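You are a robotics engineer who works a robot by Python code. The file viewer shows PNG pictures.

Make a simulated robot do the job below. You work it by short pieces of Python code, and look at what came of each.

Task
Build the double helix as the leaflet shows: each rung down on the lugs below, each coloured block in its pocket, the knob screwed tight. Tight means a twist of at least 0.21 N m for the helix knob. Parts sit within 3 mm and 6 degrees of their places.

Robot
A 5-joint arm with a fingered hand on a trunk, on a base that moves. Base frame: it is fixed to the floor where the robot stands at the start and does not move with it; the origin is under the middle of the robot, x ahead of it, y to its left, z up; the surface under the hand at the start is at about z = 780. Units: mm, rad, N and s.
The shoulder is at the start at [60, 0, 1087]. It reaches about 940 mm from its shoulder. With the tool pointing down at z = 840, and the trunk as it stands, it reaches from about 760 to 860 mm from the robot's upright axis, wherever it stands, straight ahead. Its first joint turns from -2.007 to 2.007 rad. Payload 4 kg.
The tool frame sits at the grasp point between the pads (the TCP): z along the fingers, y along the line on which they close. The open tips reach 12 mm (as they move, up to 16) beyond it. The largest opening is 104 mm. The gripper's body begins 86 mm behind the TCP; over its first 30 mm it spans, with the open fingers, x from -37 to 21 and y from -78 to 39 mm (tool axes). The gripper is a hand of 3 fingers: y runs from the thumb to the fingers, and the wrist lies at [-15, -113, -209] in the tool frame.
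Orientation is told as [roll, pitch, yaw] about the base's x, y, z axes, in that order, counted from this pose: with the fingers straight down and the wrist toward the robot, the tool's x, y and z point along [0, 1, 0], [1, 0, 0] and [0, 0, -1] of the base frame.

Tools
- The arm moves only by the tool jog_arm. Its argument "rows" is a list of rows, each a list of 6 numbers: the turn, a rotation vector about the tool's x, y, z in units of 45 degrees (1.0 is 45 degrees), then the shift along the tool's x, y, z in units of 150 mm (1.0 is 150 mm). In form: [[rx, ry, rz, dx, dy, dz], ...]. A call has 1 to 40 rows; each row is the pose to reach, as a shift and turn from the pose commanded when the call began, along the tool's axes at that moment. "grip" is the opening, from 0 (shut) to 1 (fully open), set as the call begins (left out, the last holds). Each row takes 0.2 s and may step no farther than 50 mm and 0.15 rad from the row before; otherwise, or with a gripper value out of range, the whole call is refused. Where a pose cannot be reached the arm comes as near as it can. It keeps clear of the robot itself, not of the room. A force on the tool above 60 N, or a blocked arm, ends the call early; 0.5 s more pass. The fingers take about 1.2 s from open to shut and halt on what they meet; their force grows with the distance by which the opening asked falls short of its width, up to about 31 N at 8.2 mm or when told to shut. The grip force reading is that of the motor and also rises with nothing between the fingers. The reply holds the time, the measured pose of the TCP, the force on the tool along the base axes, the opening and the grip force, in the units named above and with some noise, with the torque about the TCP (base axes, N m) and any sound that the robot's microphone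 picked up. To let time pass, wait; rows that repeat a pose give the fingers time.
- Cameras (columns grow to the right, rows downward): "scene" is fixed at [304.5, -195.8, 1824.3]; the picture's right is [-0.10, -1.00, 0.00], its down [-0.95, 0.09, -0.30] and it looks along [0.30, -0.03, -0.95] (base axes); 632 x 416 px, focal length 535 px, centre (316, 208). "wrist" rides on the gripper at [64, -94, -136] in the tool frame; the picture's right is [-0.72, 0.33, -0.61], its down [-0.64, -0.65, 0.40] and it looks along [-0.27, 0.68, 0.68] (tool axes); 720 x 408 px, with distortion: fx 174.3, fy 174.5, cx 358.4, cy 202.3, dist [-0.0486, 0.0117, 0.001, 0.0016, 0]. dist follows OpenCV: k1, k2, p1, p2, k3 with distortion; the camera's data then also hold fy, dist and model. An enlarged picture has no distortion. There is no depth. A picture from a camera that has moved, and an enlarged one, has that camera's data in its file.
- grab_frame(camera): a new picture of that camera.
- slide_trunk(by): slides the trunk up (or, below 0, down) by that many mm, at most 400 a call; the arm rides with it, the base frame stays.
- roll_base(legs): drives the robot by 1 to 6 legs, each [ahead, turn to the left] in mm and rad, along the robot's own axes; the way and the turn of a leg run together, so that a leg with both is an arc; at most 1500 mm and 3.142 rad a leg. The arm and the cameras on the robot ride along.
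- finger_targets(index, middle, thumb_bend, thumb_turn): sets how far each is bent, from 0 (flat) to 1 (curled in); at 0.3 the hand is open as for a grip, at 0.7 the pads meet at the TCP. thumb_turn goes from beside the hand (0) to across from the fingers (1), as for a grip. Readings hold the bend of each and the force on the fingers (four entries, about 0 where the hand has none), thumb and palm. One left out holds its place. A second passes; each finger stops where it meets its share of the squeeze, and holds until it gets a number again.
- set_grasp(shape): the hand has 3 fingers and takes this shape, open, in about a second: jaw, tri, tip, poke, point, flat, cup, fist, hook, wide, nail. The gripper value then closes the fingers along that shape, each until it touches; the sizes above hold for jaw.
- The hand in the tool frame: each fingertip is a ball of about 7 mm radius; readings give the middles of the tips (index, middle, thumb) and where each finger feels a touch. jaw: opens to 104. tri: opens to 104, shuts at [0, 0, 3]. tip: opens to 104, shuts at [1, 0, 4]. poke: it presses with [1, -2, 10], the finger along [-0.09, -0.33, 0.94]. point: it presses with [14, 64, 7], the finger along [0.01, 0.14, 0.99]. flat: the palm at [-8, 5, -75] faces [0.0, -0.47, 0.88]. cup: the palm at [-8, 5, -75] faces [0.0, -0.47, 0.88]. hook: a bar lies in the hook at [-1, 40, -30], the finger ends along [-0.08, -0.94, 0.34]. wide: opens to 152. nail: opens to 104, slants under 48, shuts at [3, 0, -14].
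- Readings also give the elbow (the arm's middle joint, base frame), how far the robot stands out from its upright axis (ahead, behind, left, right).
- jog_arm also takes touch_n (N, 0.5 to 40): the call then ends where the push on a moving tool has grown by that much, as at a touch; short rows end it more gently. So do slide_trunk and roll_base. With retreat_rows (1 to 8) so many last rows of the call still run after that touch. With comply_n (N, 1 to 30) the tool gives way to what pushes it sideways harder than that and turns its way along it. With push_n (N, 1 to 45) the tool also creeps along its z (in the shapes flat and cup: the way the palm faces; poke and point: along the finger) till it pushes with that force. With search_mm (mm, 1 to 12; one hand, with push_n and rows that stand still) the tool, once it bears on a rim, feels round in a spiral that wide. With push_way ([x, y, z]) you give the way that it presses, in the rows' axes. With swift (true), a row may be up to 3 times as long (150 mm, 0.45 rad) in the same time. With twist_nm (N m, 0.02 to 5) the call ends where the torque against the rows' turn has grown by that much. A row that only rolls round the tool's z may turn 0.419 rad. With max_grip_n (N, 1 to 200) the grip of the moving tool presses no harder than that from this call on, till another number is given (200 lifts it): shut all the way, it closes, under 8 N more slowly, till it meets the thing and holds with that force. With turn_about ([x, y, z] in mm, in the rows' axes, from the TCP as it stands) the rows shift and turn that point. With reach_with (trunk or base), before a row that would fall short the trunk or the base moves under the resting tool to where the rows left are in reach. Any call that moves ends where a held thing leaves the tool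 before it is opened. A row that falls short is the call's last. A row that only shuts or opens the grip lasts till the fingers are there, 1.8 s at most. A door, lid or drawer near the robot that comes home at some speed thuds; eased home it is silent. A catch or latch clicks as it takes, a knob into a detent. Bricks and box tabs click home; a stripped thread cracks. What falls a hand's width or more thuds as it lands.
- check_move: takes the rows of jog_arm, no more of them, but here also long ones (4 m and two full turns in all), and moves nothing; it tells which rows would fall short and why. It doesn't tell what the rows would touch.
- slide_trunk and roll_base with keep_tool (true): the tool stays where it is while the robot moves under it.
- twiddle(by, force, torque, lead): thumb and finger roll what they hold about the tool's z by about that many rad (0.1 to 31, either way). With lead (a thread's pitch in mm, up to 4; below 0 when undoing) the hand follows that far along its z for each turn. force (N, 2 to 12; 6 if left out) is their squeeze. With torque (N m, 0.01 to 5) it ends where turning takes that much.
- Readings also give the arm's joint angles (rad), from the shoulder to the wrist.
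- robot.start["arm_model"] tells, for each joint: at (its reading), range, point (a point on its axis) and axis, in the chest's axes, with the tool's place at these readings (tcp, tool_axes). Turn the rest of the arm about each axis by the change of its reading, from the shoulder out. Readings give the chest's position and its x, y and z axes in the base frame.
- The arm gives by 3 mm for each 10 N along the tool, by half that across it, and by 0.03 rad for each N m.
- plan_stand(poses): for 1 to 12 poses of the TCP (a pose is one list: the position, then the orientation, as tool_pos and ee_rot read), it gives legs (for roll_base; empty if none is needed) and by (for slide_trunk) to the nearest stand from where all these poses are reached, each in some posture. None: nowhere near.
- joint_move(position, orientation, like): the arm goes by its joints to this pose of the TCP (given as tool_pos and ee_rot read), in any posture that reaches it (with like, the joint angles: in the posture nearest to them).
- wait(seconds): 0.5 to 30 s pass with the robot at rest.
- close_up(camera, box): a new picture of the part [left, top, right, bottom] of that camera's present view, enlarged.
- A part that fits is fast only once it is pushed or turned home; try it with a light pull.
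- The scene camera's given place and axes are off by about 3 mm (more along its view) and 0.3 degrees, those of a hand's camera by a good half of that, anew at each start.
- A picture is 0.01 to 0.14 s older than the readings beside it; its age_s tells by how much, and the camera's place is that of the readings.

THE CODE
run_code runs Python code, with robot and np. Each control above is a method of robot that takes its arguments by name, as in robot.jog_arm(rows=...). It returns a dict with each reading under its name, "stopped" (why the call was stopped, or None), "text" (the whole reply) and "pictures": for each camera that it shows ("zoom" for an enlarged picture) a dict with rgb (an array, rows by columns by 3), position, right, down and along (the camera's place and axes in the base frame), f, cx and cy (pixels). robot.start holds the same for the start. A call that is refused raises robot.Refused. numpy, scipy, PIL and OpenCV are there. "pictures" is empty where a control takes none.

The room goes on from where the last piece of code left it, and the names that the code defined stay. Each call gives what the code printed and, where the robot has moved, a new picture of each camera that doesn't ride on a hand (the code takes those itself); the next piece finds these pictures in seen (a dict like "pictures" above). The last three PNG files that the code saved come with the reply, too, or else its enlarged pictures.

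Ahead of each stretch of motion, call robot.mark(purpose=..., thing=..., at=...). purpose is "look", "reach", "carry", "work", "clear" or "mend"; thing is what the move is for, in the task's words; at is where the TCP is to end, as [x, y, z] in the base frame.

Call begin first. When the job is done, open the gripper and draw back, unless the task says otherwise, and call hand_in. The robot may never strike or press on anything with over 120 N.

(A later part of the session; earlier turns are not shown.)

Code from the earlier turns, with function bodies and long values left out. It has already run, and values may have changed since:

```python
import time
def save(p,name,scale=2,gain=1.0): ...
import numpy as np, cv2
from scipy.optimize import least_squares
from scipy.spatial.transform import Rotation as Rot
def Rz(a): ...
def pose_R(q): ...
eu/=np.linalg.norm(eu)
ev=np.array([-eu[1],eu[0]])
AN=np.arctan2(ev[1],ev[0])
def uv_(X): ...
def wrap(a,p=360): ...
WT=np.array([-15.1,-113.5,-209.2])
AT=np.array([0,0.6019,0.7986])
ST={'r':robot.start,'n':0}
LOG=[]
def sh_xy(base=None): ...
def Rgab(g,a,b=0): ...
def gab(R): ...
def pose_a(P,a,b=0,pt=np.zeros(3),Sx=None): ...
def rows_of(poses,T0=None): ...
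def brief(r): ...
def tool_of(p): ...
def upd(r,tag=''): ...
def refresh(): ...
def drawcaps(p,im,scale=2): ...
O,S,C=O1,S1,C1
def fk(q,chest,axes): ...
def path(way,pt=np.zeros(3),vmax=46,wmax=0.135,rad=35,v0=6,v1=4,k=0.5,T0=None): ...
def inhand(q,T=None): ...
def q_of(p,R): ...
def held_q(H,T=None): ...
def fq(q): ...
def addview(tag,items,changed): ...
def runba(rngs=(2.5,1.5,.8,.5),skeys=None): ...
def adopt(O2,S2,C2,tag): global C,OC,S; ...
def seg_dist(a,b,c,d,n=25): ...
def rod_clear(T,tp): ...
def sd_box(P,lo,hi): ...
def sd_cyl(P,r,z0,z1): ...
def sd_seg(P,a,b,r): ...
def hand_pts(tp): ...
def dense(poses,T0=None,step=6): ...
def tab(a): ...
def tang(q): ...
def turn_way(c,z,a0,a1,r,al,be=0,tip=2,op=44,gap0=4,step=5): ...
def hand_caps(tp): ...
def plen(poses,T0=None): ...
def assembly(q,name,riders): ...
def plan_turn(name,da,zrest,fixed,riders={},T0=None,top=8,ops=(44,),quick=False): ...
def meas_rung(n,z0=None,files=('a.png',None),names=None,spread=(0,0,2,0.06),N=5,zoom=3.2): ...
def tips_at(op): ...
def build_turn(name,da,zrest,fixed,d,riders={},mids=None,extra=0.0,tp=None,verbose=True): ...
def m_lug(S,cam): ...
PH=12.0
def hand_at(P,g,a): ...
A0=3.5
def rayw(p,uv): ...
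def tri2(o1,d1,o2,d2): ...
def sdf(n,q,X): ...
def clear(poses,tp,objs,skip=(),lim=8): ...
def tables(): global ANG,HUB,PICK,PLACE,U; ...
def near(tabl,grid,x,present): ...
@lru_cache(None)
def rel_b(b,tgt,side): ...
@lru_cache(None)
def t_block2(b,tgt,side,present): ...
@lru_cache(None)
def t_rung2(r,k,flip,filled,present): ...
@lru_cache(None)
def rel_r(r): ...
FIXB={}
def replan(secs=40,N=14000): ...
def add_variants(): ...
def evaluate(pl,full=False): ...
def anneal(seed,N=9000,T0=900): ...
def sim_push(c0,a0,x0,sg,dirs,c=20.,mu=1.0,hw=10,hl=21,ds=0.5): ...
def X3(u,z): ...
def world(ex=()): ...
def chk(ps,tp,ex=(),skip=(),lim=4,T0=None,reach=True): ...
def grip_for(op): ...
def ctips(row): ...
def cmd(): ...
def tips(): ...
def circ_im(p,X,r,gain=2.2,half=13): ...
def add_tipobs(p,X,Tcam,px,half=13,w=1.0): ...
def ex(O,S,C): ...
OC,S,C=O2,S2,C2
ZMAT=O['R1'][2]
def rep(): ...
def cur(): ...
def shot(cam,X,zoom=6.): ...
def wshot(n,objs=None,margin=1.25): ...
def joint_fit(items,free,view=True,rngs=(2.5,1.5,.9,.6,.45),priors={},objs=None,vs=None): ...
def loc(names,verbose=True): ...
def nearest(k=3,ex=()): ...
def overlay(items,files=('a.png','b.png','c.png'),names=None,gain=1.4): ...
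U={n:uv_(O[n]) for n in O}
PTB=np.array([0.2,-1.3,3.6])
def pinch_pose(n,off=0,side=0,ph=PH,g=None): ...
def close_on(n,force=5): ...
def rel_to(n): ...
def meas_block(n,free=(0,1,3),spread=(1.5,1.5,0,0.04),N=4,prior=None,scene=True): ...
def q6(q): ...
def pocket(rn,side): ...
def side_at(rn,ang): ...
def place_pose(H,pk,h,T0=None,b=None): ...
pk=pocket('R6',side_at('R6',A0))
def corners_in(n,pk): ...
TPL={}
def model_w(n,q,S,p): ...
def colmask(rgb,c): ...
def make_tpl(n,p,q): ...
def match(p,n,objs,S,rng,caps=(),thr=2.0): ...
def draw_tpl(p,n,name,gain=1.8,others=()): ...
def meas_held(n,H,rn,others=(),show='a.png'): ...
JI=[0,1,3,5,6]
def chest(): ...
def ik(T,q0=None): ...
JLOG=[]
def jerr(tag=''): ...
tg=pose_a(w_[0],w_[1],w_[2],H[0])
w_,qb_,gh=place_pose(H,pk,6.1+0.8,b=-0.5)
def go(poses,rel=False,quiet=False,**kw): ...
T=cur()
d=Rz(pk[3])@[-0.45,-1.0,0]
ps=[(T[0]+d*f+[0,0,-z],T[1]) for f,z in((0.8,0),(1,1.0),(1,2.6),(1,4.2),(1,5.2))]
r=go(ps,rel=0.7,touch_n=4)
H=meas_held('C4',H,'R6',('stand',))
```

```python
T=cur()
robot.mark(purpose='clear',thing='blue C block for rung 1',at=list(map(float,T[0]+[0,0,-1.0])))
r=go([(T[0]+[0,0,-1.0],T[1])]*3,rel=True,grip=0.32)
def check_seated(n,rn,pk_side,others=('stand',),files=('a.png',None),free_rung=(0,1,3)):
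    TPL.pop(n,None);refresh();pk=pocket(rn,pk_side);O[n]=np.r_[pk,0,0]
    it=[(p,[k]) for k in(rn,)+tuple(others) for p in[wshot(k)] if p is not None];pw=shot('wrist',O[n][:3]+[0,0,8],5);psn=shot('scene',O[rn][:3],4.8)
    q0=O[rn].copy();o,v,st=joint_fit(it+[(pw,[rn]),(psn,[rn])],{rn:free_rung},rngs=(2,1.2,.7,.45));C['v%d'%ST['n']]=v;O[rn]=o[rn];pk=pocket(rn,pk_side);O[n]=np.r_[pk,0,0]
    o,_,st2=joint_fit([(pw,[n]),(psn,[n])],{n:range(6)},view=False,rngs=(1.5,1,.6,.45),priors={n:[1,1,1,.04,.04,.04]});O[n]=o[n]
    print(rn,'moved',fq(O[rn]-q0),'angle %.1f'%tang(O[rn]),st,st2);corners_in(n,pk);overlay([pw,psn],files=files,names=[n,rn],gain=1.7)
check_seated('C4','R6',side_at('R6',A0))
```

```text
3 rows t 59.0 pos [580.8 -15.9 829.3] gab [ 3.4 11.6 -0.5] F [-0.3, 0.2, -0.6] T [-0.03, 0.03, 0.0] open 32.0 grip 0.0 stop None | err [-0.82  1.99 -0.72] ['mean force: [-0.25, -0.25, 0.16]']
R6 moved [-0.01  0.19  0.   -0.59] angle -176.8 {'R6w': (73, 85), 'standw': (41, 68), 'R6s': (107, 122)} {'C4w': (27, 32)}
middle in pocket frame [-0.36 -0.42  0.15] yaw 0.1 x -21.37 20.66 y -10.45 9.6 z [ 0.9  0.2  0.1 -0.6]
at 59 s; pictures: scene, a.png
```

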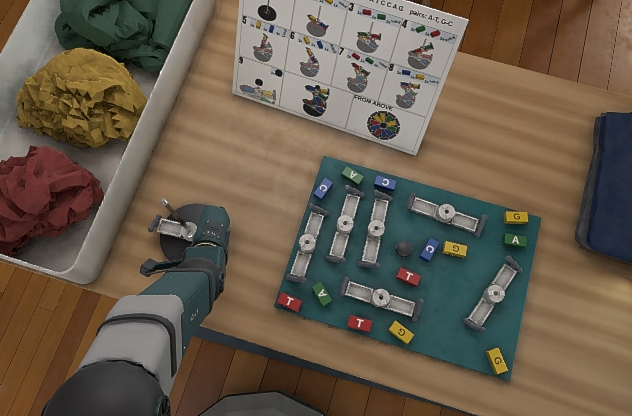

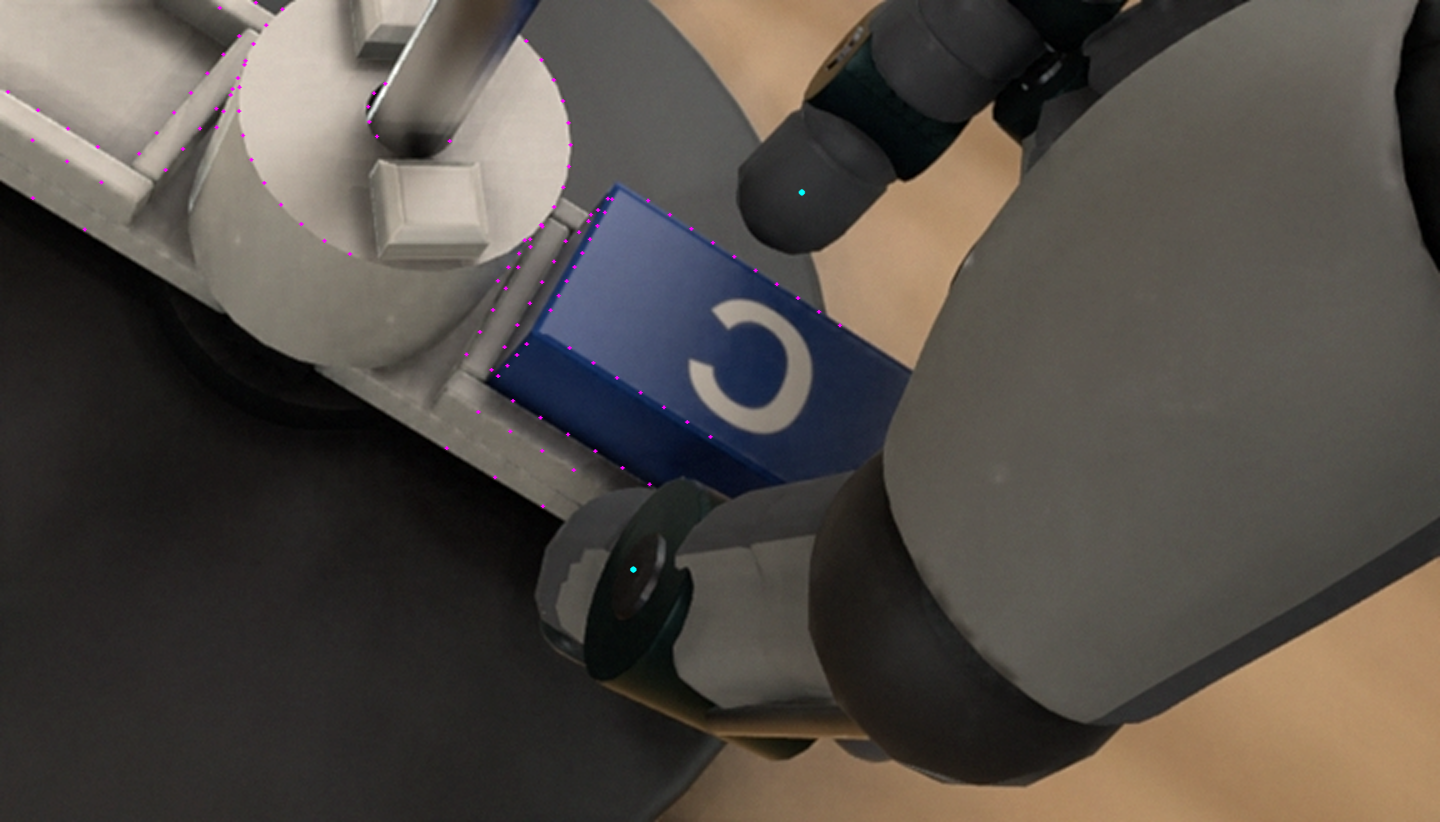

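```python
DONE={'R6','C4'};FIXB[1,0]='C4'
def settle_block(n,rn,side): O[n]=pocket(rn,side)
settle_block('C4','R6',side_at('R6',A0))
def base_pose():
    r=ST['r'];ch,ax=chest();return np.r_[ch[:2]+np.array([1.0,-0.7])@ax[:2,:2],np.arctan2(ax[0][1],ax[0][0])]
bp=base_pose();print(uv_(bp[:2]),np.degrees(bp[2]-AN))
T=cur();g=gab(T[1]);s=T[0]+T[1]@PTB
hov=X3([95,345],ZMAT+115)
ps=path([(s+[0,-3,75],g[1],0),(hov,-20,0)],pt=PTB,rad=45,v1=12)
chk(ps,tips(),lim=6)
robot.mark(purpose='reach',thing='yellow G block for rung 1',at=list(map(float,O['G1'][:3]+[0,0,PH+3])))
r=go(ps,grip=0.30)
qs=shot('scene',O['R6'][:3],5);O['C4']=q6(O['C4']);o,_,st=joint_fit([(qs,['R6','C4'])],{'R6':(0,1,3),'C4':(0,1,3)},view=False,rngs=(1.5,1,.6,.45));print(st,fq(o['R6']-O['R6']),tang(o['R6']));O['R6']=o['R6'];O['C4']=o['C4'];corners_in('C4',pocket('R6',1));overlay([qs],names=['R6','C4','stand'])
```

```text
[  -0.13 -379.45] 22.682474015681144
13 rows; every row is in reach ; gaps {}
13 rows t 62.0 pos [ 632.9 -367.1  905.8] gab [ 14.9 -19.9   0.1] F [0.3, 0.2, 0.2] T [0.02, -0.04, -0.02] open 30.8 grip 0.0 stop None | err [-0.16 -1.42 -1.56] []
{'R6s': (178, 215), 'C4s': (43, 52)} [-0.05 -0.01  0.   -0.03] -176.79357954196945
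middle in pocket frame [ 0.35 -0.31  0.  ] yaw -0.0 x -20.66 21.35 y -10.32 9.7 z [0. 0. 0. 0.]
at 62 s; pictures: scene, a.png
```

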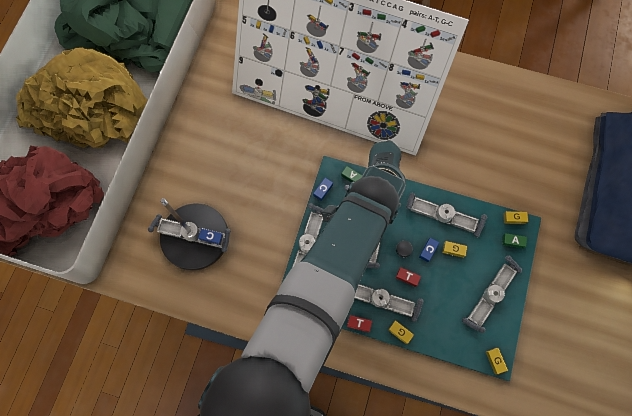

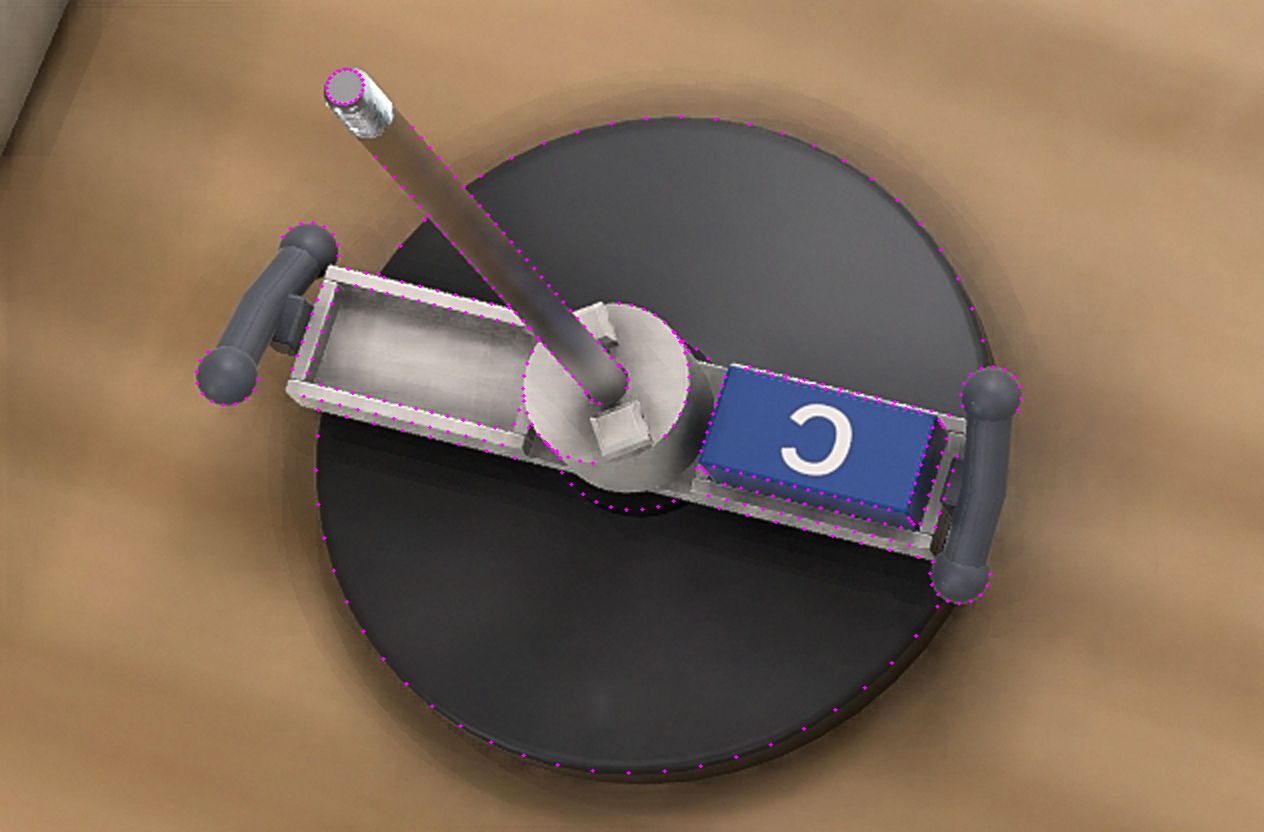

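```python
def drive(legs,**kw):
    r=upd(robot.roll_base(legs=[[float(a),float(t)] for a,t in legs],**kw),'base');bp=base_pose();T=cur()
    extra=[l for l in r['text'].split('\n') if not any(l.startswith(k+':') for k in robot.start) and l.strip() and not l.startswith(('joints allow','touch:'))]
    print(brief(r),'\n base',uv_(bp[:2]),'heading %.1f'%np.degrees(bp[2]-AN),'odo',r['robot x, y, heading'],'shoulder',uv_(sh_xy()),'tool',uv_(T[0]),'j',r['joint angles'],'chest z',r['chest position'][2],extra);return r
r=drive([[0,np.radians(90)-(base_pose()[2]-AN)]],keep_tool=True)
print(gab(cmd()[1]),cmd()[0]-cur()[0])
```

```text
t 64.8 pos [ 632.9 -366.6  905.8] gab [ 14.5 -20.3   0.1] F [-0.2, -0.5, 0.6] T [0.0, 0.01, -0.01] open 30.8 grip 0.0 stop None 
 base [  -0.21 -379.34] heading 35.2 odo [-3.0, -0.8, 0.218] shoulder [ -34.39 -332.11] tool [ 94.87 346.05] j [0.794, 0.771, 0.0, 1.487, 0.0, 0.161, -0.555] chest z 1087.0 ['cut short: leg 1']
[ 14.62 -20.42   0.14] [0.17 0.77 0.99]
at 65 s; pictures: scene
```

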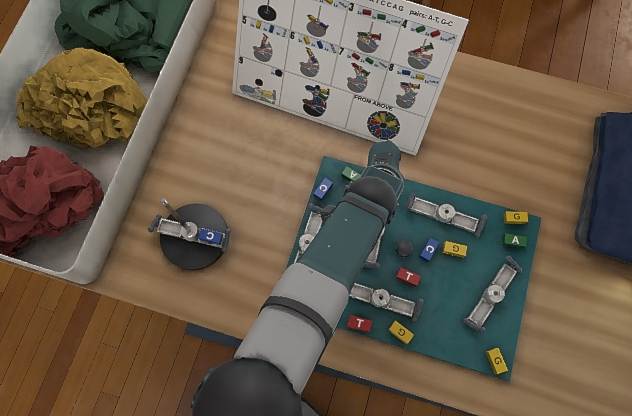

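```python
BV=np.degrees(np.arctan2(AT[1],AT[2]))
def jpath(Tend,n,T0=None):
    T0=T0 or cmd()[:2];q0=ik(T0);q1=ik(Tend,q0);ch,ax=chest();out=[];e0=T0[0]-fk(q0,ch,ax)[0];e1=Tend[0]-fk(q1,ch,ax)[0]
    for t in (1-np.cos(np.pi*np.arange(1,n+1)/n))/2:
        p,R=fk(q0+(q1-q0)*t,ch,ax);out.append((p+e0+(e1-e0)*t,R))
    out[-1]=Tend;return out
Te=(X3([65,215],ZMAT+115),Rgab(10,0,BV));ps=jpath(Te,9);chk(ps,tips(),lim=20);print(ik(Te))
r=go(ps)
r=drive([[0,np.radians(90)-(base_pose()[2]-AN)]],keep_tool=True)
```

```text
9 rows; every row is in reach ; gaps {}
[ 0.8   0.82  0.    1.31  0.    1.02 -0.36]
9 rows t 67.0 pos [ 523.9 -290.6  903.8] gab [10.  -0.1 36.9] F [0.4, -0.2, -0.2] T [0.02, 0.02, 0.02] open 30.8 grip 0.0 stop None | err [ 0.04 -1.16  0.18] []
t 75.6 pos [ 532.2 -275.   904.4] gab [12.1  0.2 37.2] F [-0.2, 0.8, 0.4] T [-0.01, -0.01, 0.03] open 30.8 grip 0.1 stop None 
 base [  -1.13 -379.85] heading 91.7 odo [-1.0, 0.1, 1.208] shoulder [ -59.39 -382.26] tool [ 48.71 217.2 ] j [1.78, 0.997, 0.0, 0.963, 0.0, 1.185, -0.389] chest z 1087.0 []
at 76 s; pictures: scene
```

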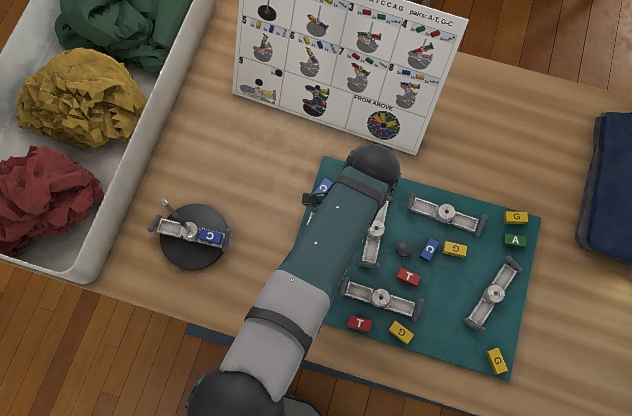

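```python
def drive_to(u,v=-380.,**kw):
    """one arc that puts the shoulder at u and keeps the base near the line v"""
    bp=base_pose();c=uv_(bp[:2]);h=np.degrees(bp[2]-AN);d=(c[0]-59.3)-u        # ahead is -u
    hm=90-np.degrees(np.arcsin(np.clip((v-c[1])/d,-0.03,0.03))) if abs(d)>150 else 90
    he=np.clip(hm+0.3*(90-hm)+0.3*(hm-h)*0,88.5,91.5)
    return drive([[d,np.radians(he-h) if abs(he-h)>0.4 else 0]],**kw)
r=drive_to(200)
P,a,g=pinch_pose('G1',g=10);print(a,g)
def path_j(way,pt,**kw):
    """as path, but from a hand whose roll axis stands upright: the first stretch goes by the joints"""
    w=way[0];T1=pose_a(w[0],w[1],w[2],pt);q0=ik(cmd()[:2]);q1=ik(T1,q0)
    n=int(np.ceil(max(np.linalg.norm(T1[0]-cur()[0])/40,Rot.from_matrix(T1[1].T@cur()[1]).magnitude()/0.12)))+1
    ch,ax=chest();T0=cmd()[:2];e0=T0[0]-fk(q0,ch,ax)[0];e1=T1[0]-fk(q1,ch,ax)[0];out=[]
    st=np.ones(n);st[0]=0.5;st[-1]=0.8
    for t in np.cumsum(st)/st.sum():
        p,R=fk(q0+(q1-q0)*t,ch,ax);out.append((p+e0+(e1-e0)*t,R))
    out[-1]=T1
    return out+path(way[1:],pt=pt,T0=T1,v0=26,**kw)
ps=path_j([(P+[-12,4,70],a,0),(P+[0,0,38],a,0),(P,a,0)],PTB,rad=20);chk(ps,tips(),lim=5);print(ik(ps[-1]))
```

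```text
t 77.7 pos [ 430.2 -525.4  904.5] gab [10.5  0.1 37.2] F [-0.6, 0.2, -0.7] T [0.01, 0.01, -0.02] open 30.8 grip 0.0 stop None 
 base [ 254.1  -375.39] heading 90.2 odo [-95.4, -236.8, 1.172] shoulder [ 195.8  -376.31] tool [318.67 220.25] j [1.78, 0.997, 0.0, 0.963, 0.0, 1.185, -0.389] chest z 1088.0 []
-22.17112161661701 15.587867919300493
13 rows; every row is in reach ; gaps {('th3', 'A2'): (2.5, 33)}
[ 1.77  1.21  0.    0.96  0.    0.24 -0.6 ]
at 78 s; pictures: scene
```

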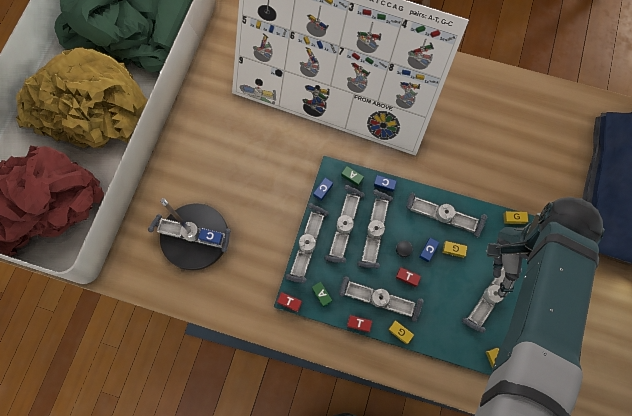

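```python
it=loc(nearest(4))
P,a,g=pinch_pose('G1',side=1.0,g=10,ph=12.5)
ps=path_j([(P+[-12,4,70],a,0),(P+[0,0,38],a,0),(P,a,0)],PTB,rad=20)
r=go(ps,grip=0.28)
it=loc(nearest(3,ex=('G1',)))
pp=meas_block('G1');print('pinch in block frame',rel_to('G1'),gab(cur()[1]));overlay(pp[:1],names=['G1','A2'])
```

```text
view [-0.74  3.16 -0.26  0.4  -0.2   0.55] tool shift [-0.13 -0.32  0.66] {'R7w': (145, 160), 'R4w': (218, 253), 'G2w': (60, 60), 'R5w': (216, 234)}
13 rows t 80.7 pos [ 570.7 -618.6  804.8] gab [ 15.6 -22.1   0.1] F [0.6, -0.5, -0.7] T [-0.01, -0.04, 0.0] open 28.3 grip 0.0 stop None | err [ 0.57 -0.89  0.42] []
view [-0.28  0.17 -1.2  -0.28  1.13 -0.45] tool shift [-0.44  1.01 -0.43] {'A2w': (54, 75), 'R4w': (161, 166), 'R7w': (68, 68)}
G1 moved [ 0.12 -0.51  0.   -0.08] angle 15.5 (33, 53, 0.098)
pinch in block frame [-0.92  1.29 12.58] [ 15.56 -22.11   0.09]
at 81 s; pictures: scene, a.png
```

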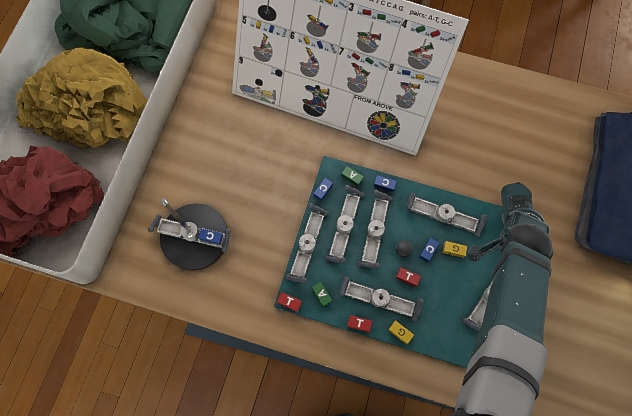

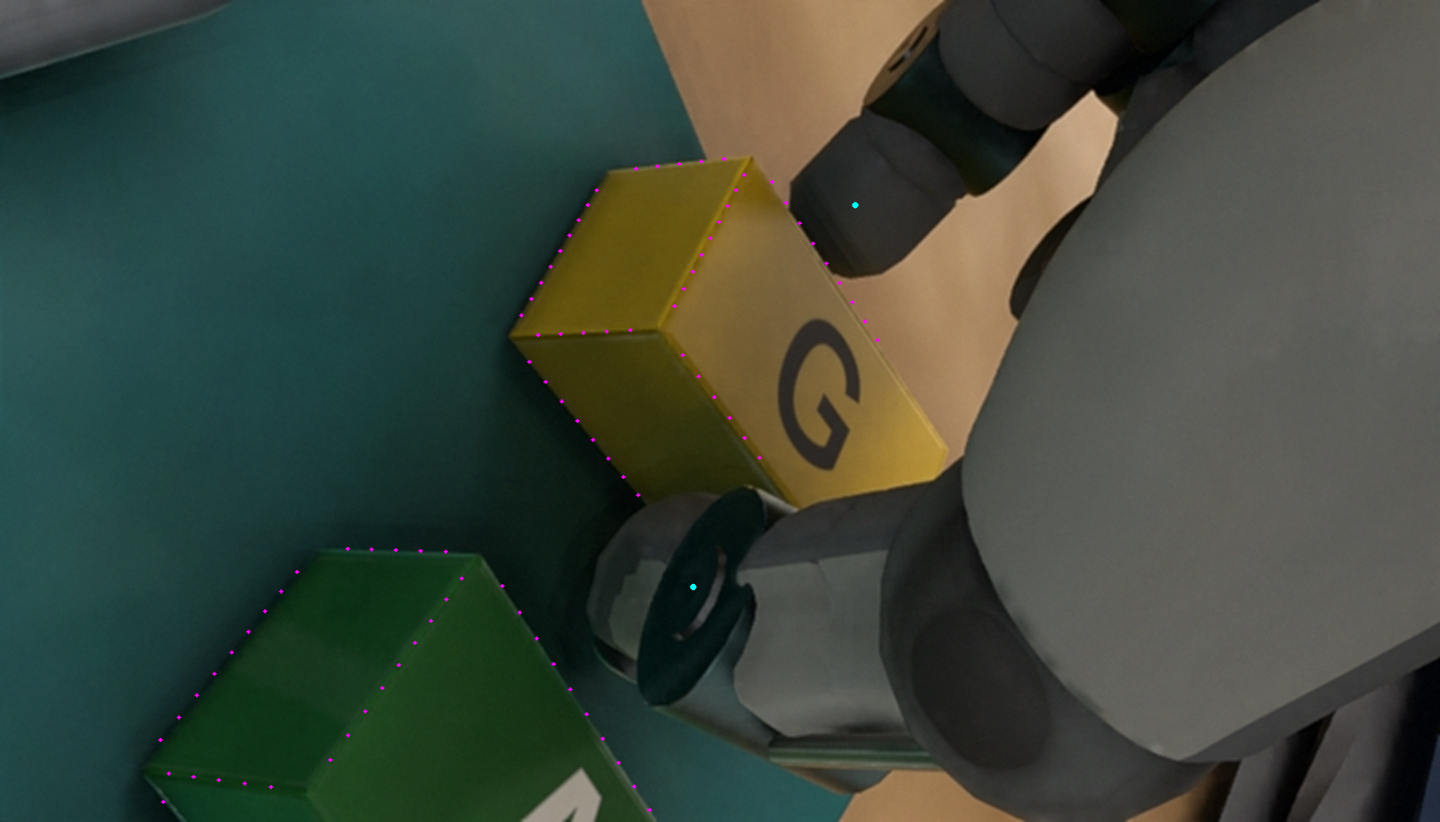

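```python
def grasp_block(n,force=9,refs=None,show='a.png'):
    r=go([cur()],rel=True,grip=0.0,max_grip_n=force);time.sleep(0.8);ST['cmd_n']=-1
    it=loc(refs or nearest(3,ex=(n,)))
    O[n]=np.array(O[n][:4]);pp=meas_block(n,spread=(2,2,0,0.04),N=5)
    O[n]=q6(O[n]);o,_,st=joint_fit([(p,[n]) for p in pp],{n:range(6)},view=False,rngs=(.9,.6,.45),priors={n:[1,1,.3,.03,.015,.015]});O[n]=o[n]
    print('pinch in block frame',rel_to(n),'tilt',fq(O[n])[4:],st,'template',make_tpl(n,pp[0],O[n]),'tips',tips()[0],tips()[2])
    if show: draw_tpl(pp[0],n,show)
    return inhand(O[n])
H=grasp_block('G1',refs=['A2','R4','R7'])
pk=pocket('R6',side_at('R6',A0+180));g=gab(cur()[1]);b=O['G1'][:3]
def u_for(P,g,a):
    R=Rgab(g,a);W=uv_(P+R@(WT-PTB));ax=(R@AT)[:2];d=np.array([ax@eu,ax@ev]);v=uv_(sh_xy())[1];return W[0]-d[0]*(W[1]-v)/d[1]
ug=u_for(pk[:3]+[0,0,12],wrap(tang(pk),180),-13);du=ug-uv_(sh_xy())[0];print(ug,du)
mid=X3([uv_(pk)[0]-du,70],ZMAT+95)
ps=path([(b+[0,0,85],g[1],0),(mid,-15,0)],pt=H[0],rad=60,v1=12);chk(ps,tips(),ex=('G1',),lim=5)
ride=[(ps[-1][0]+np.r_[eu*x,0],ps[-1][1]) for x in np.linspace(0,du-30,60)];print(clear(ride,tips(),world(('G1',)),lim=30))
```

```text
1 rows t 82.0 pos [ 570.7 -618.4  804.7] gab [ 15.6 -22.1   0.1] F [1.0, 0.0, 0.2] T [0.0, -0.01, -0.01] open 15.5 grip 9.1 stop None | err [ 0.45 -0.87  0.3 ] ['mean force: [-0.14, 0.09, 0.11]']
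view [-0.06  0.3  -1.16 -0.25  1.19 -0.42] tool shift [-0.42  1.09 -0.44] {'A2w': (57, 77), 'R4w': (161, 166), 'R7w': (67, 67)}
G1 moved [ 0.95 -0.24  0.    1.31] angle 16.8 (37, 48, 0.028)
pinch in block frame [-1.23 -0.72 12.33] tilt [0.03 0.07] {'G1w': (40, 45)} template (146, 31) tips [ 0.96 13.    3.86] [ -0.08 -17.02   3.17]
-418.40103476356813 -613.6296022150195
12 rows; every row is in reach ; gaps {}
{}
at 82 s; pictures: scene, a.png
```

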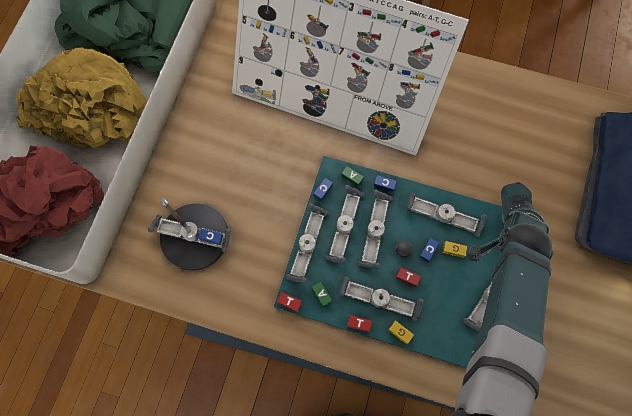

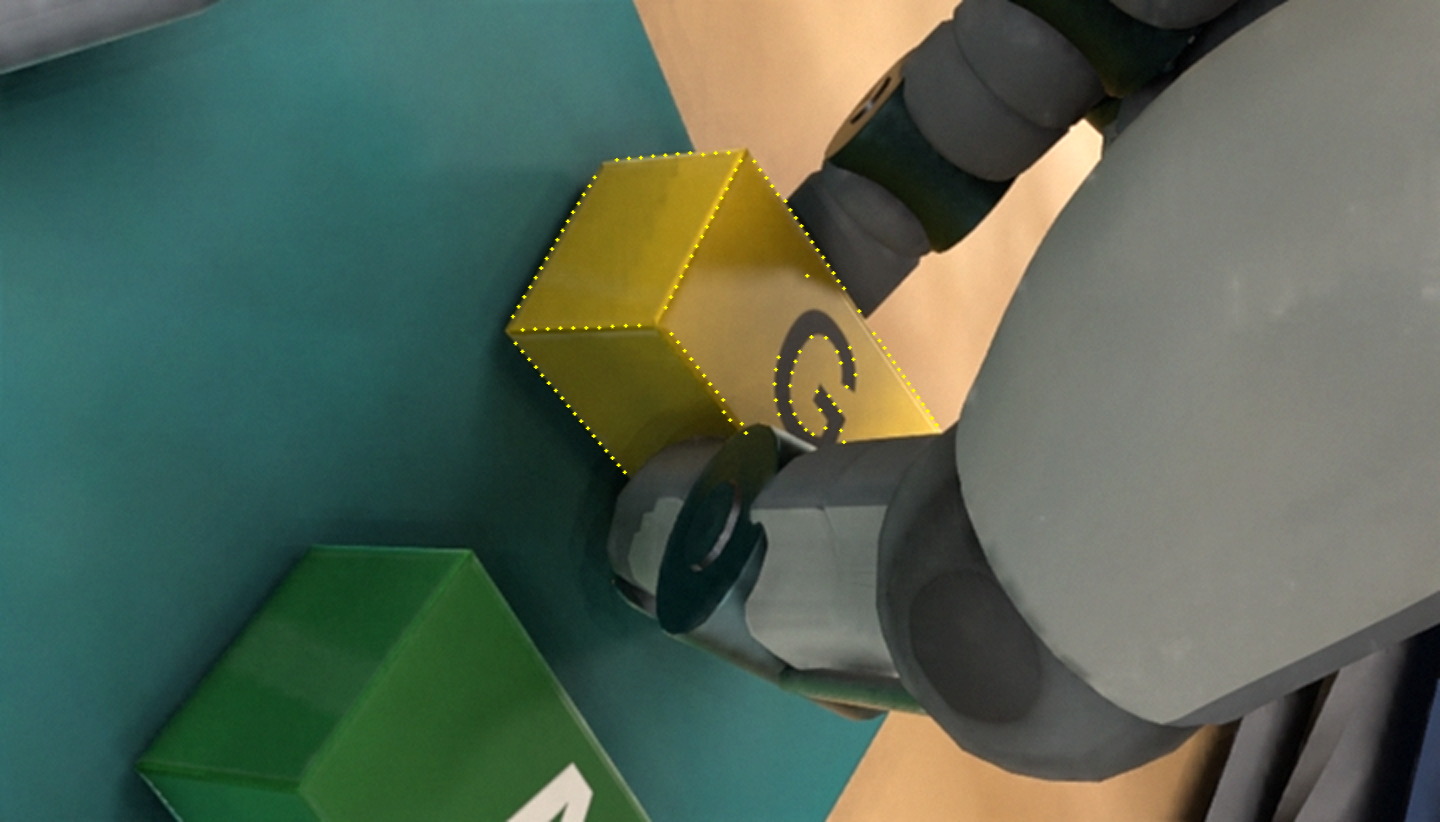

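```python
robot.mark(purpose='carry',thing='yellow G block for rung 1',at=list(map(float,pk[:3]+[0,0,16])))
r=go(ps)
r=drive_to(ug)
O['G1']=held_q(H)
it=loc(['R6','stand'])
H=meas_held('G1',H,'R6',('stand',))
w_,qb_,gh=place_pose(H,pk,6.1+4.5,b=0);print(w_,fq(qb_),gh)
ps=path([(w_[0]+[0,2,55],w_[1],0),w_],pt=H[0],rad=45,v0=10);chk(ps,tips(),ex=('G1',),lim=12)
```

```text
12 rows t 84.9 pos [ 290.6 -470.4  899.2] gab [  3.3 -15.1  -0.1] F [-0.1, 0.9, -0.2] T [0.01, 0.01, 0.0] open 15.5 grip 9.5 stop None | err [-1.27  1.21 -0.58] []
t 88.3 pos [520.7  90.2 898.1] gab [  3.4 -15.    0. ] F [0.0, -0.3, -0.9] T [-0.03, 0.01, 0.01] open 14.3 grip 9.6 stop None 
 base [-351.85 -376.16] heading 90.4 odo [137.1, 320.2, 1.181] shoulder [-410.14 -377.26] tool [-284.3    67.21] j [1.85, 0.312, 0.0, 2.33, 0.0, -0.188, -0.422] chest z 1086.7 []
view [-0.24 -0.42 -0.32 -0.75 -0.53 -0.07] tool shift [-0.74 -0.58 -0.02] {'R6w': (94, 119), 'standw': (23, 34)}
view [-0.1 -0.6 -0.4 -0.8 -0.5 -0. ] in-hand change [0.26 0.64 0.01] [-0.14  0.12  0.72] {'R6w': (44, 48), 'standw': (23, 33)} {'G1w': (130, 138)}
(array([608.1 ,  62.17, 824.77]), -11.979300628310172, 0) [ 608.1    62.17  824.77 -109.53    9.48   -3.94] 2.5820003610102162
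8 rows; every row is in reach ; gaps {}
at 88 s; pictures: scene, a.png
```

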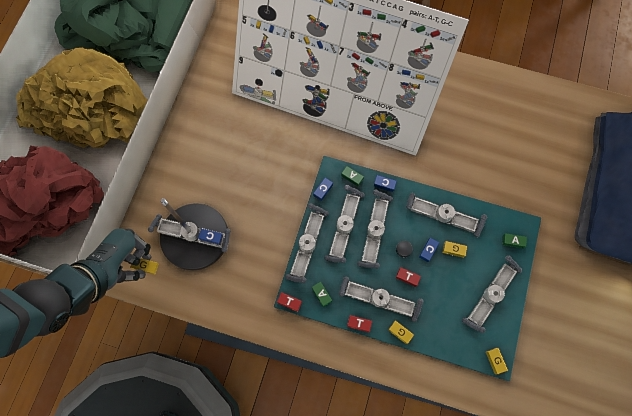

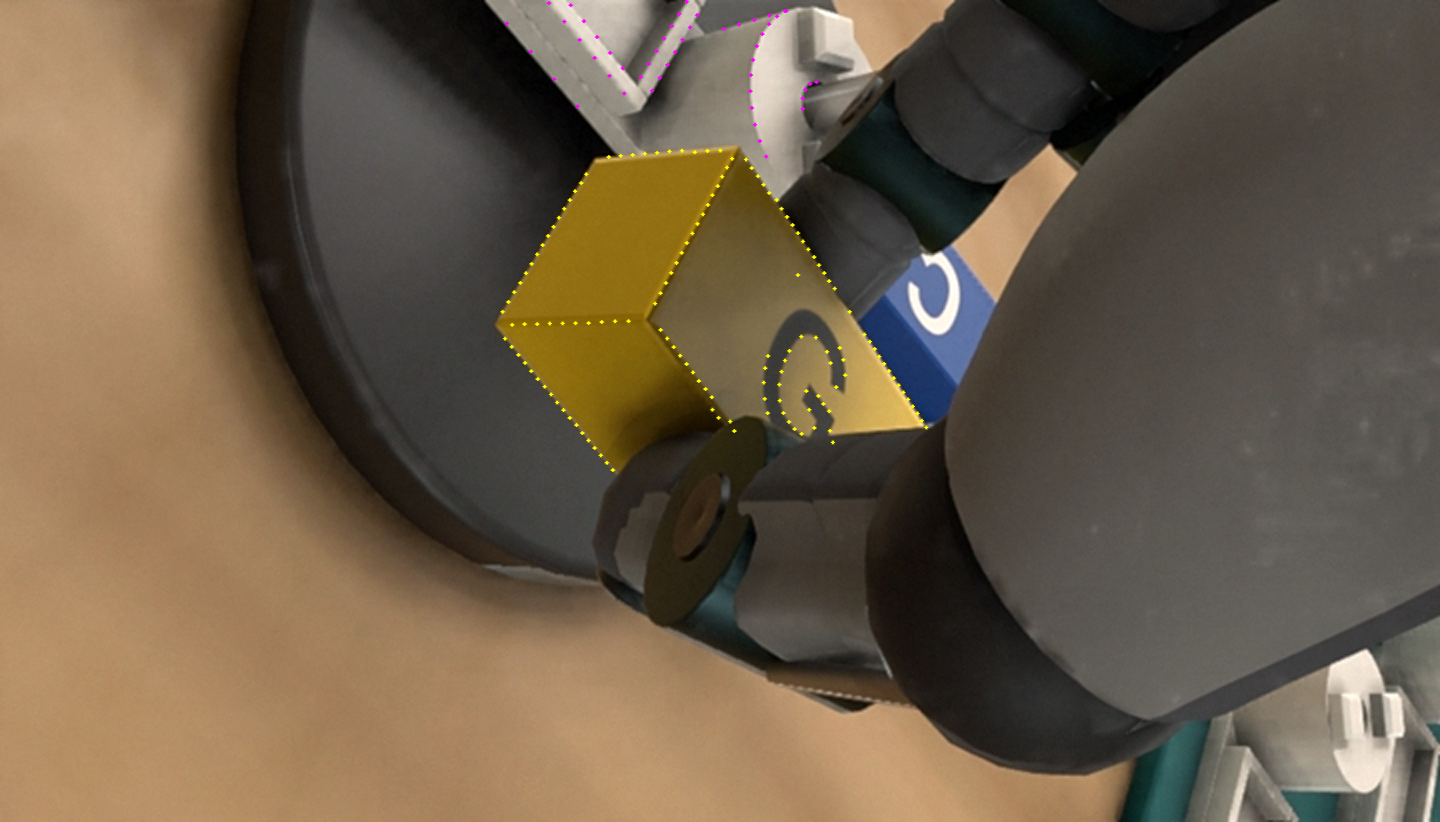

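```python
pz=shot('wrist',X3(U['stand']+[0,-66],O['stand'][2]+3),6);save(pz,'b.png',gain=2.2)
r=go(ps)
H=meas_held('G1',H,'R6',('stand','C4'));L=corners_in('G1',pk)
```

```text
8 rows t 90.3 pos [607.6  61.6 840.2] gab [  2.7 -12.   -0.1] F [0.3, 0.7, 0.6] T [-0.04, -0.03, 0.0] open 14.3 grip 8.7 stop None | err [-0.31  1.38 -0.98] []
view [ 0.1  0.3 -1.2 -0.3 -0.6  0.3] in-hand change [-0.1   0.11  0.19] [ 0.1  -0.15  0.47] {'R6w': (28, 54), 'standw': (32, 48), 'C4w': (6, 12)} {'G1w': (140, 142)}
middle in pocket frame [ 0.48  0.83 13.51] yaw -0.4 x -20.28 21.24 y -9.31 10.96 z [10.   9.7 17.3 17.1]
at 90 s; pictures: scene, b.png, a.png
```

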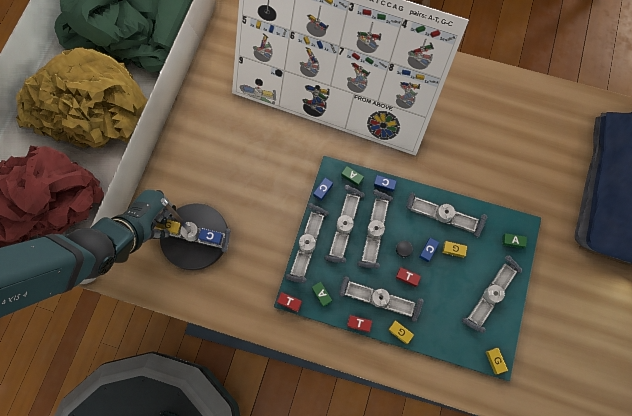

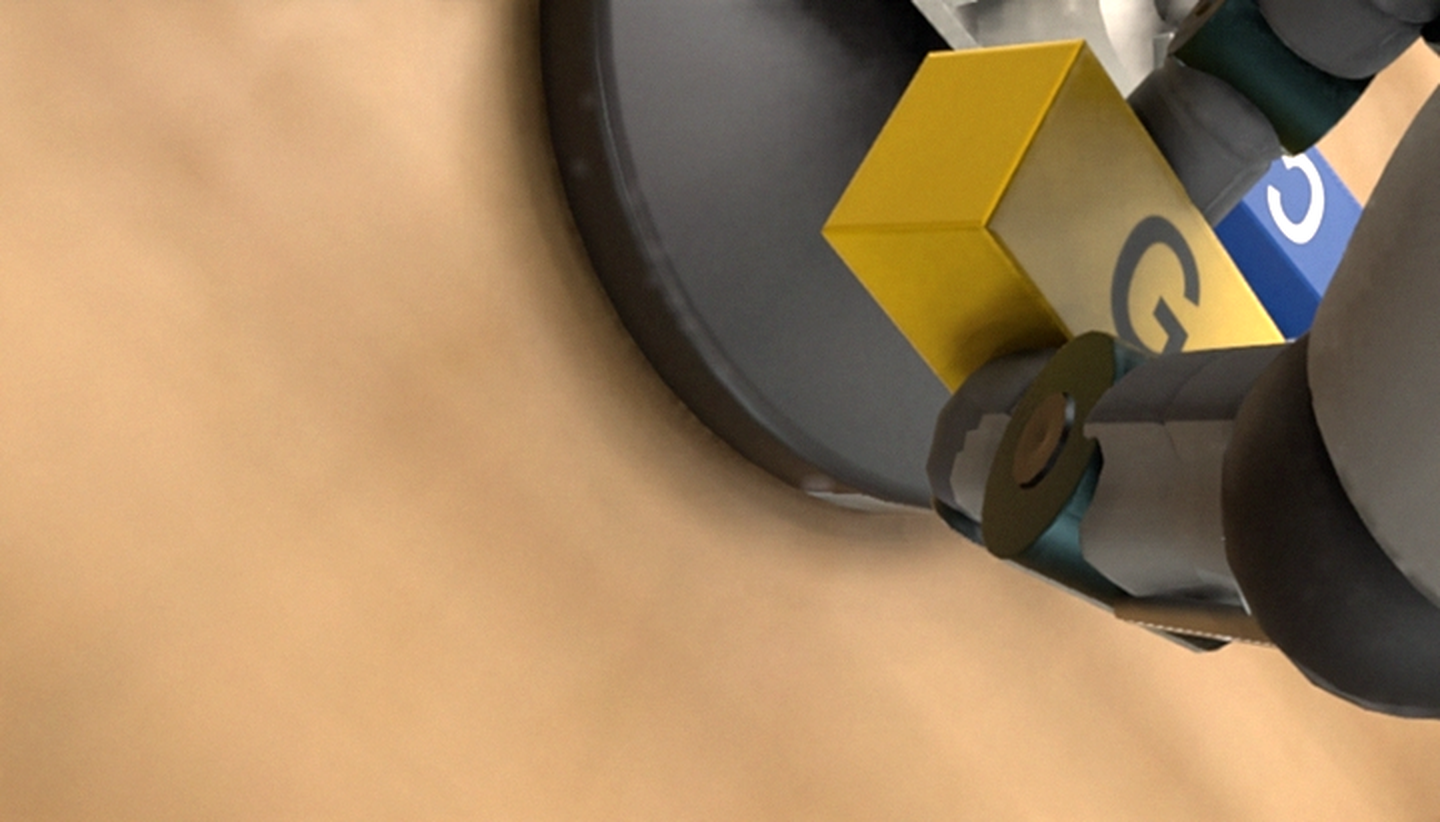

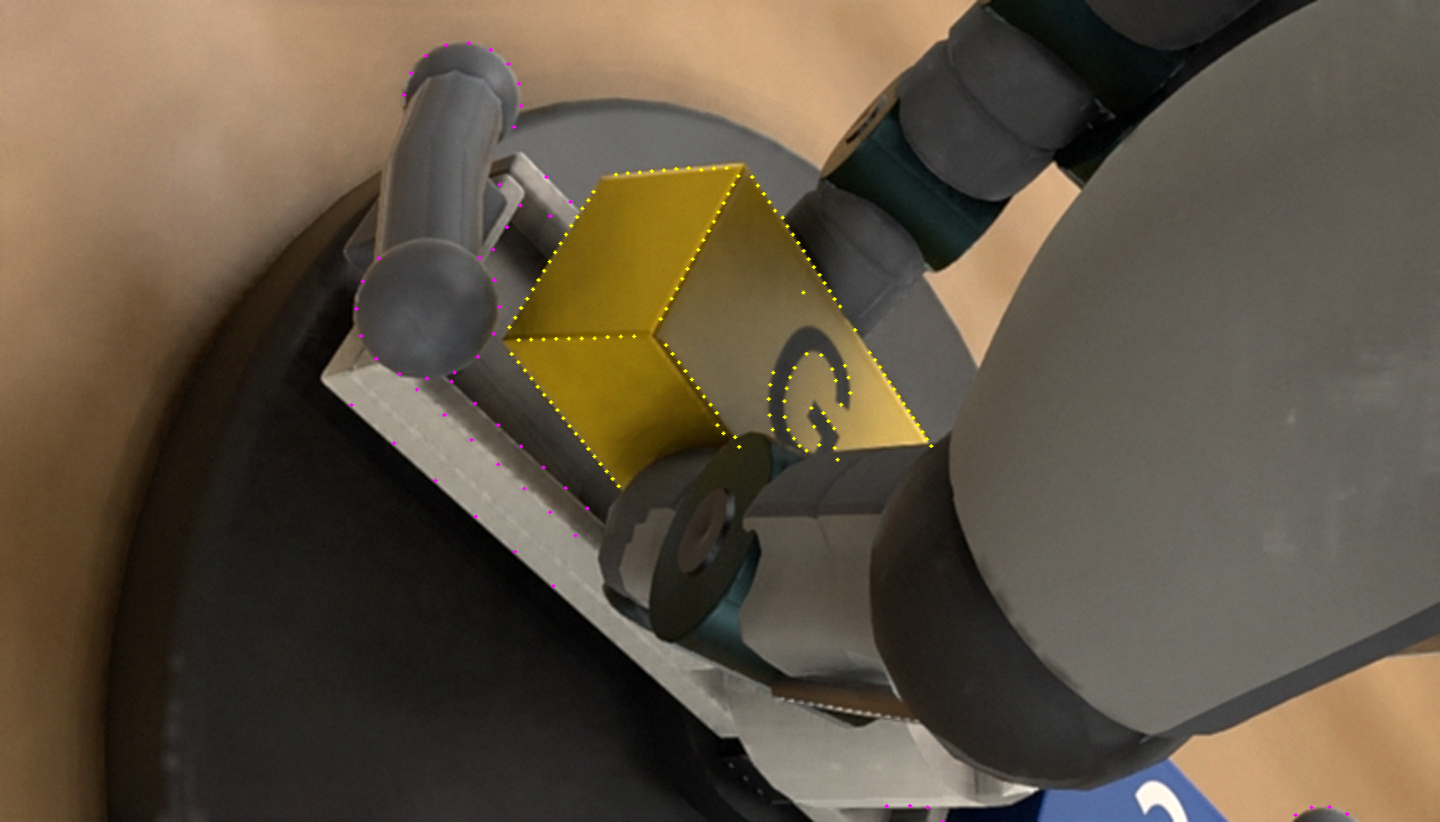

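```python
def meas_held(n,H,rn,others=(),show='a.png',free_rung=None,scene=True):
    refresh();O[n]=held_q(H)
    it=[(p,[k]) for k in(rn,)+tuple(others) for p in[wshot(k)] if p is not None]
    pw=shot('wrist',O[n][:3]+[0,0,8],5.5);psn=shot('scene',(O[n][:3]*2+O[rn][:3])/3,5.6) if scene else None
    q0=np.array(O[rn]);o,v,st=joint_fit(it+[(pw,[rn])]+([(psn,[rn])] if scene and free_rung else []),{rn:free_rung} if free_rung else {},priors={rn:[1,1,1,.03,1,1]});C['v%d'%ST['n']]=v;O[rn]=o[rn];O[n]=held_q(H)
    o,_,st2=joint_fit([(pw,[n])]+([(psn,[n])] if scene else []),{n:range(6)},view=False,rngs=(1.6,1.0,.6,.4,.35),priors={n:[.8,.8,.5,.03,.025,.02]});O[n]=o[n]
    H2=inhand(O[n]);print('view',v.round(1),'in-hand change',H2[0]-H[0],np.degrees(Rot.from_matrix(H2[1]@H[1].T).as_rotvec()),st,st2,('rung moved %s'%fq(O[rn]-q0)) if free_rung else '')
    if show: draw_tpl(pw,n,show,others=[rn])
    return H2
def insert(n,H,pk,hend=0.9,touch=3.5,turn=True):
    g=gab(cur()[1]);q=q6(O[n]);dy=abs(wrap(np.degrees(q[3]-pk[3]),180))
    (P,a,b),qb_,gh=place_pose(H,pk,0,b=0)
    if dy<0.9 or not turn: # keep the hand's turn, only shift
        R=cur()[1];Rb=R@H[1];lo=np.sign(-Rb[2,0]);ax=Rb[:,0]*[1,1,0];ax/=np.linalg.norm(ax);P=pk[:3]+ax*lo*(21-3*abs(Rb[2,0]))-Rb@[21*lo,0,0];mk=lambda X:(X-R@H[0],R)
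    else: Rb=pose_R(qb_);lo=np.sign(-Rb[2,0]);ax=Rb[:,0]*[1,1,0];mk=lambda X:pose_a(X,a,0,H[0])
    tilt=abs(Rb[2,0]);back=-ax*lo*min(0.7,tilt*6)
    h0=(np.array([[sx*21,0,0] for sx in(1,-1)])@pose_R(q).T+q[:3])[:,2].min()-pk[2]
    hend=max(hend,2.4-21*tilt)
    if h0>6.5:
        hs=[max(h0-1.2,7.2),max(h0-2.6,7.0)]+[h for h in(5.8,4.4,3.0) if h>hend+0.6]+[hend];fs=[1,1]+[1,1,.5][:len(hs)-3]+[0]
    else: hs=[h0,(h0+hend)/2,hend];fs=[0.5,0.3,0]
    ps=[mk(P+back*f+[0,0,h]) for h,f in zip(hs,fs)]
    if dy>=0.9 and turn and h0>6.5:
        T=cur();ps=[((T[0]+ps[0][0])/2,T[1]@Rot.from_rotvec(Rot.from_matrix(T[1].T@ps[0][1]).as_rotvec()/2).as_matrix())]+ps
    return go(ps,rel=0.6,touch_n=touch)
H=meas_held('G1',H,'R6',('stand',),show=None);L=corners_in('G1',pk)
r=insert('G1',H,pk)
H=meas_held('G1',H,'R6',('stand',),free_rung=(3,));pk=pocket('R6',0);L=corners_in('G1',pk)
```

```text
view [-0.   0.3 -1.  -0.3 -0.6  0.4] in-hand change [ 0.15 -0.23 -0.35] [-0.08  0.15 -0.03] {'R6w': (37, 54), 'standw': (31, 45)} {'G1w': (137, 139), 'G1s': (43, 46)} 
middle in pocket frame [ 0.72  1.1  13.92] yaw -0.4 x -20.02 21.46 y -9.0 11.21 z [10.3 10.1 17.8 17.5]
6 rows t 91.9 pos [608.7  60.9 832.6] gab [  2.7 -12.   -0.2] F [0.5, 0.4, -0.1] T [-0.03, -0.01, 0.05] open 14.4 grip 9.2 stop None | err [ 1.21 -1.34  0.35] []
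view [ 0.5  0.2  0.6 -0.3  0.6 -0.4] in-hand change [-0.23  0.1  -0.33] [ 1.88 -0.13  0.02] {'R6w': (29, 45), 'standw': (18, 47), 'R6s': (56, 138)} {'G1w': (125, 130), 'G1s': (20, 26)} rung moved [ 0.    0.    0.   -0.69]
middle in pocket frame [-0.25 -0.71  4.89] yaw -0.2 x -20.95 20.45 y -10.82 9.4 z [1.  1.4 8.4 8.7]
at 92 s; pictures: scene, a.png
```

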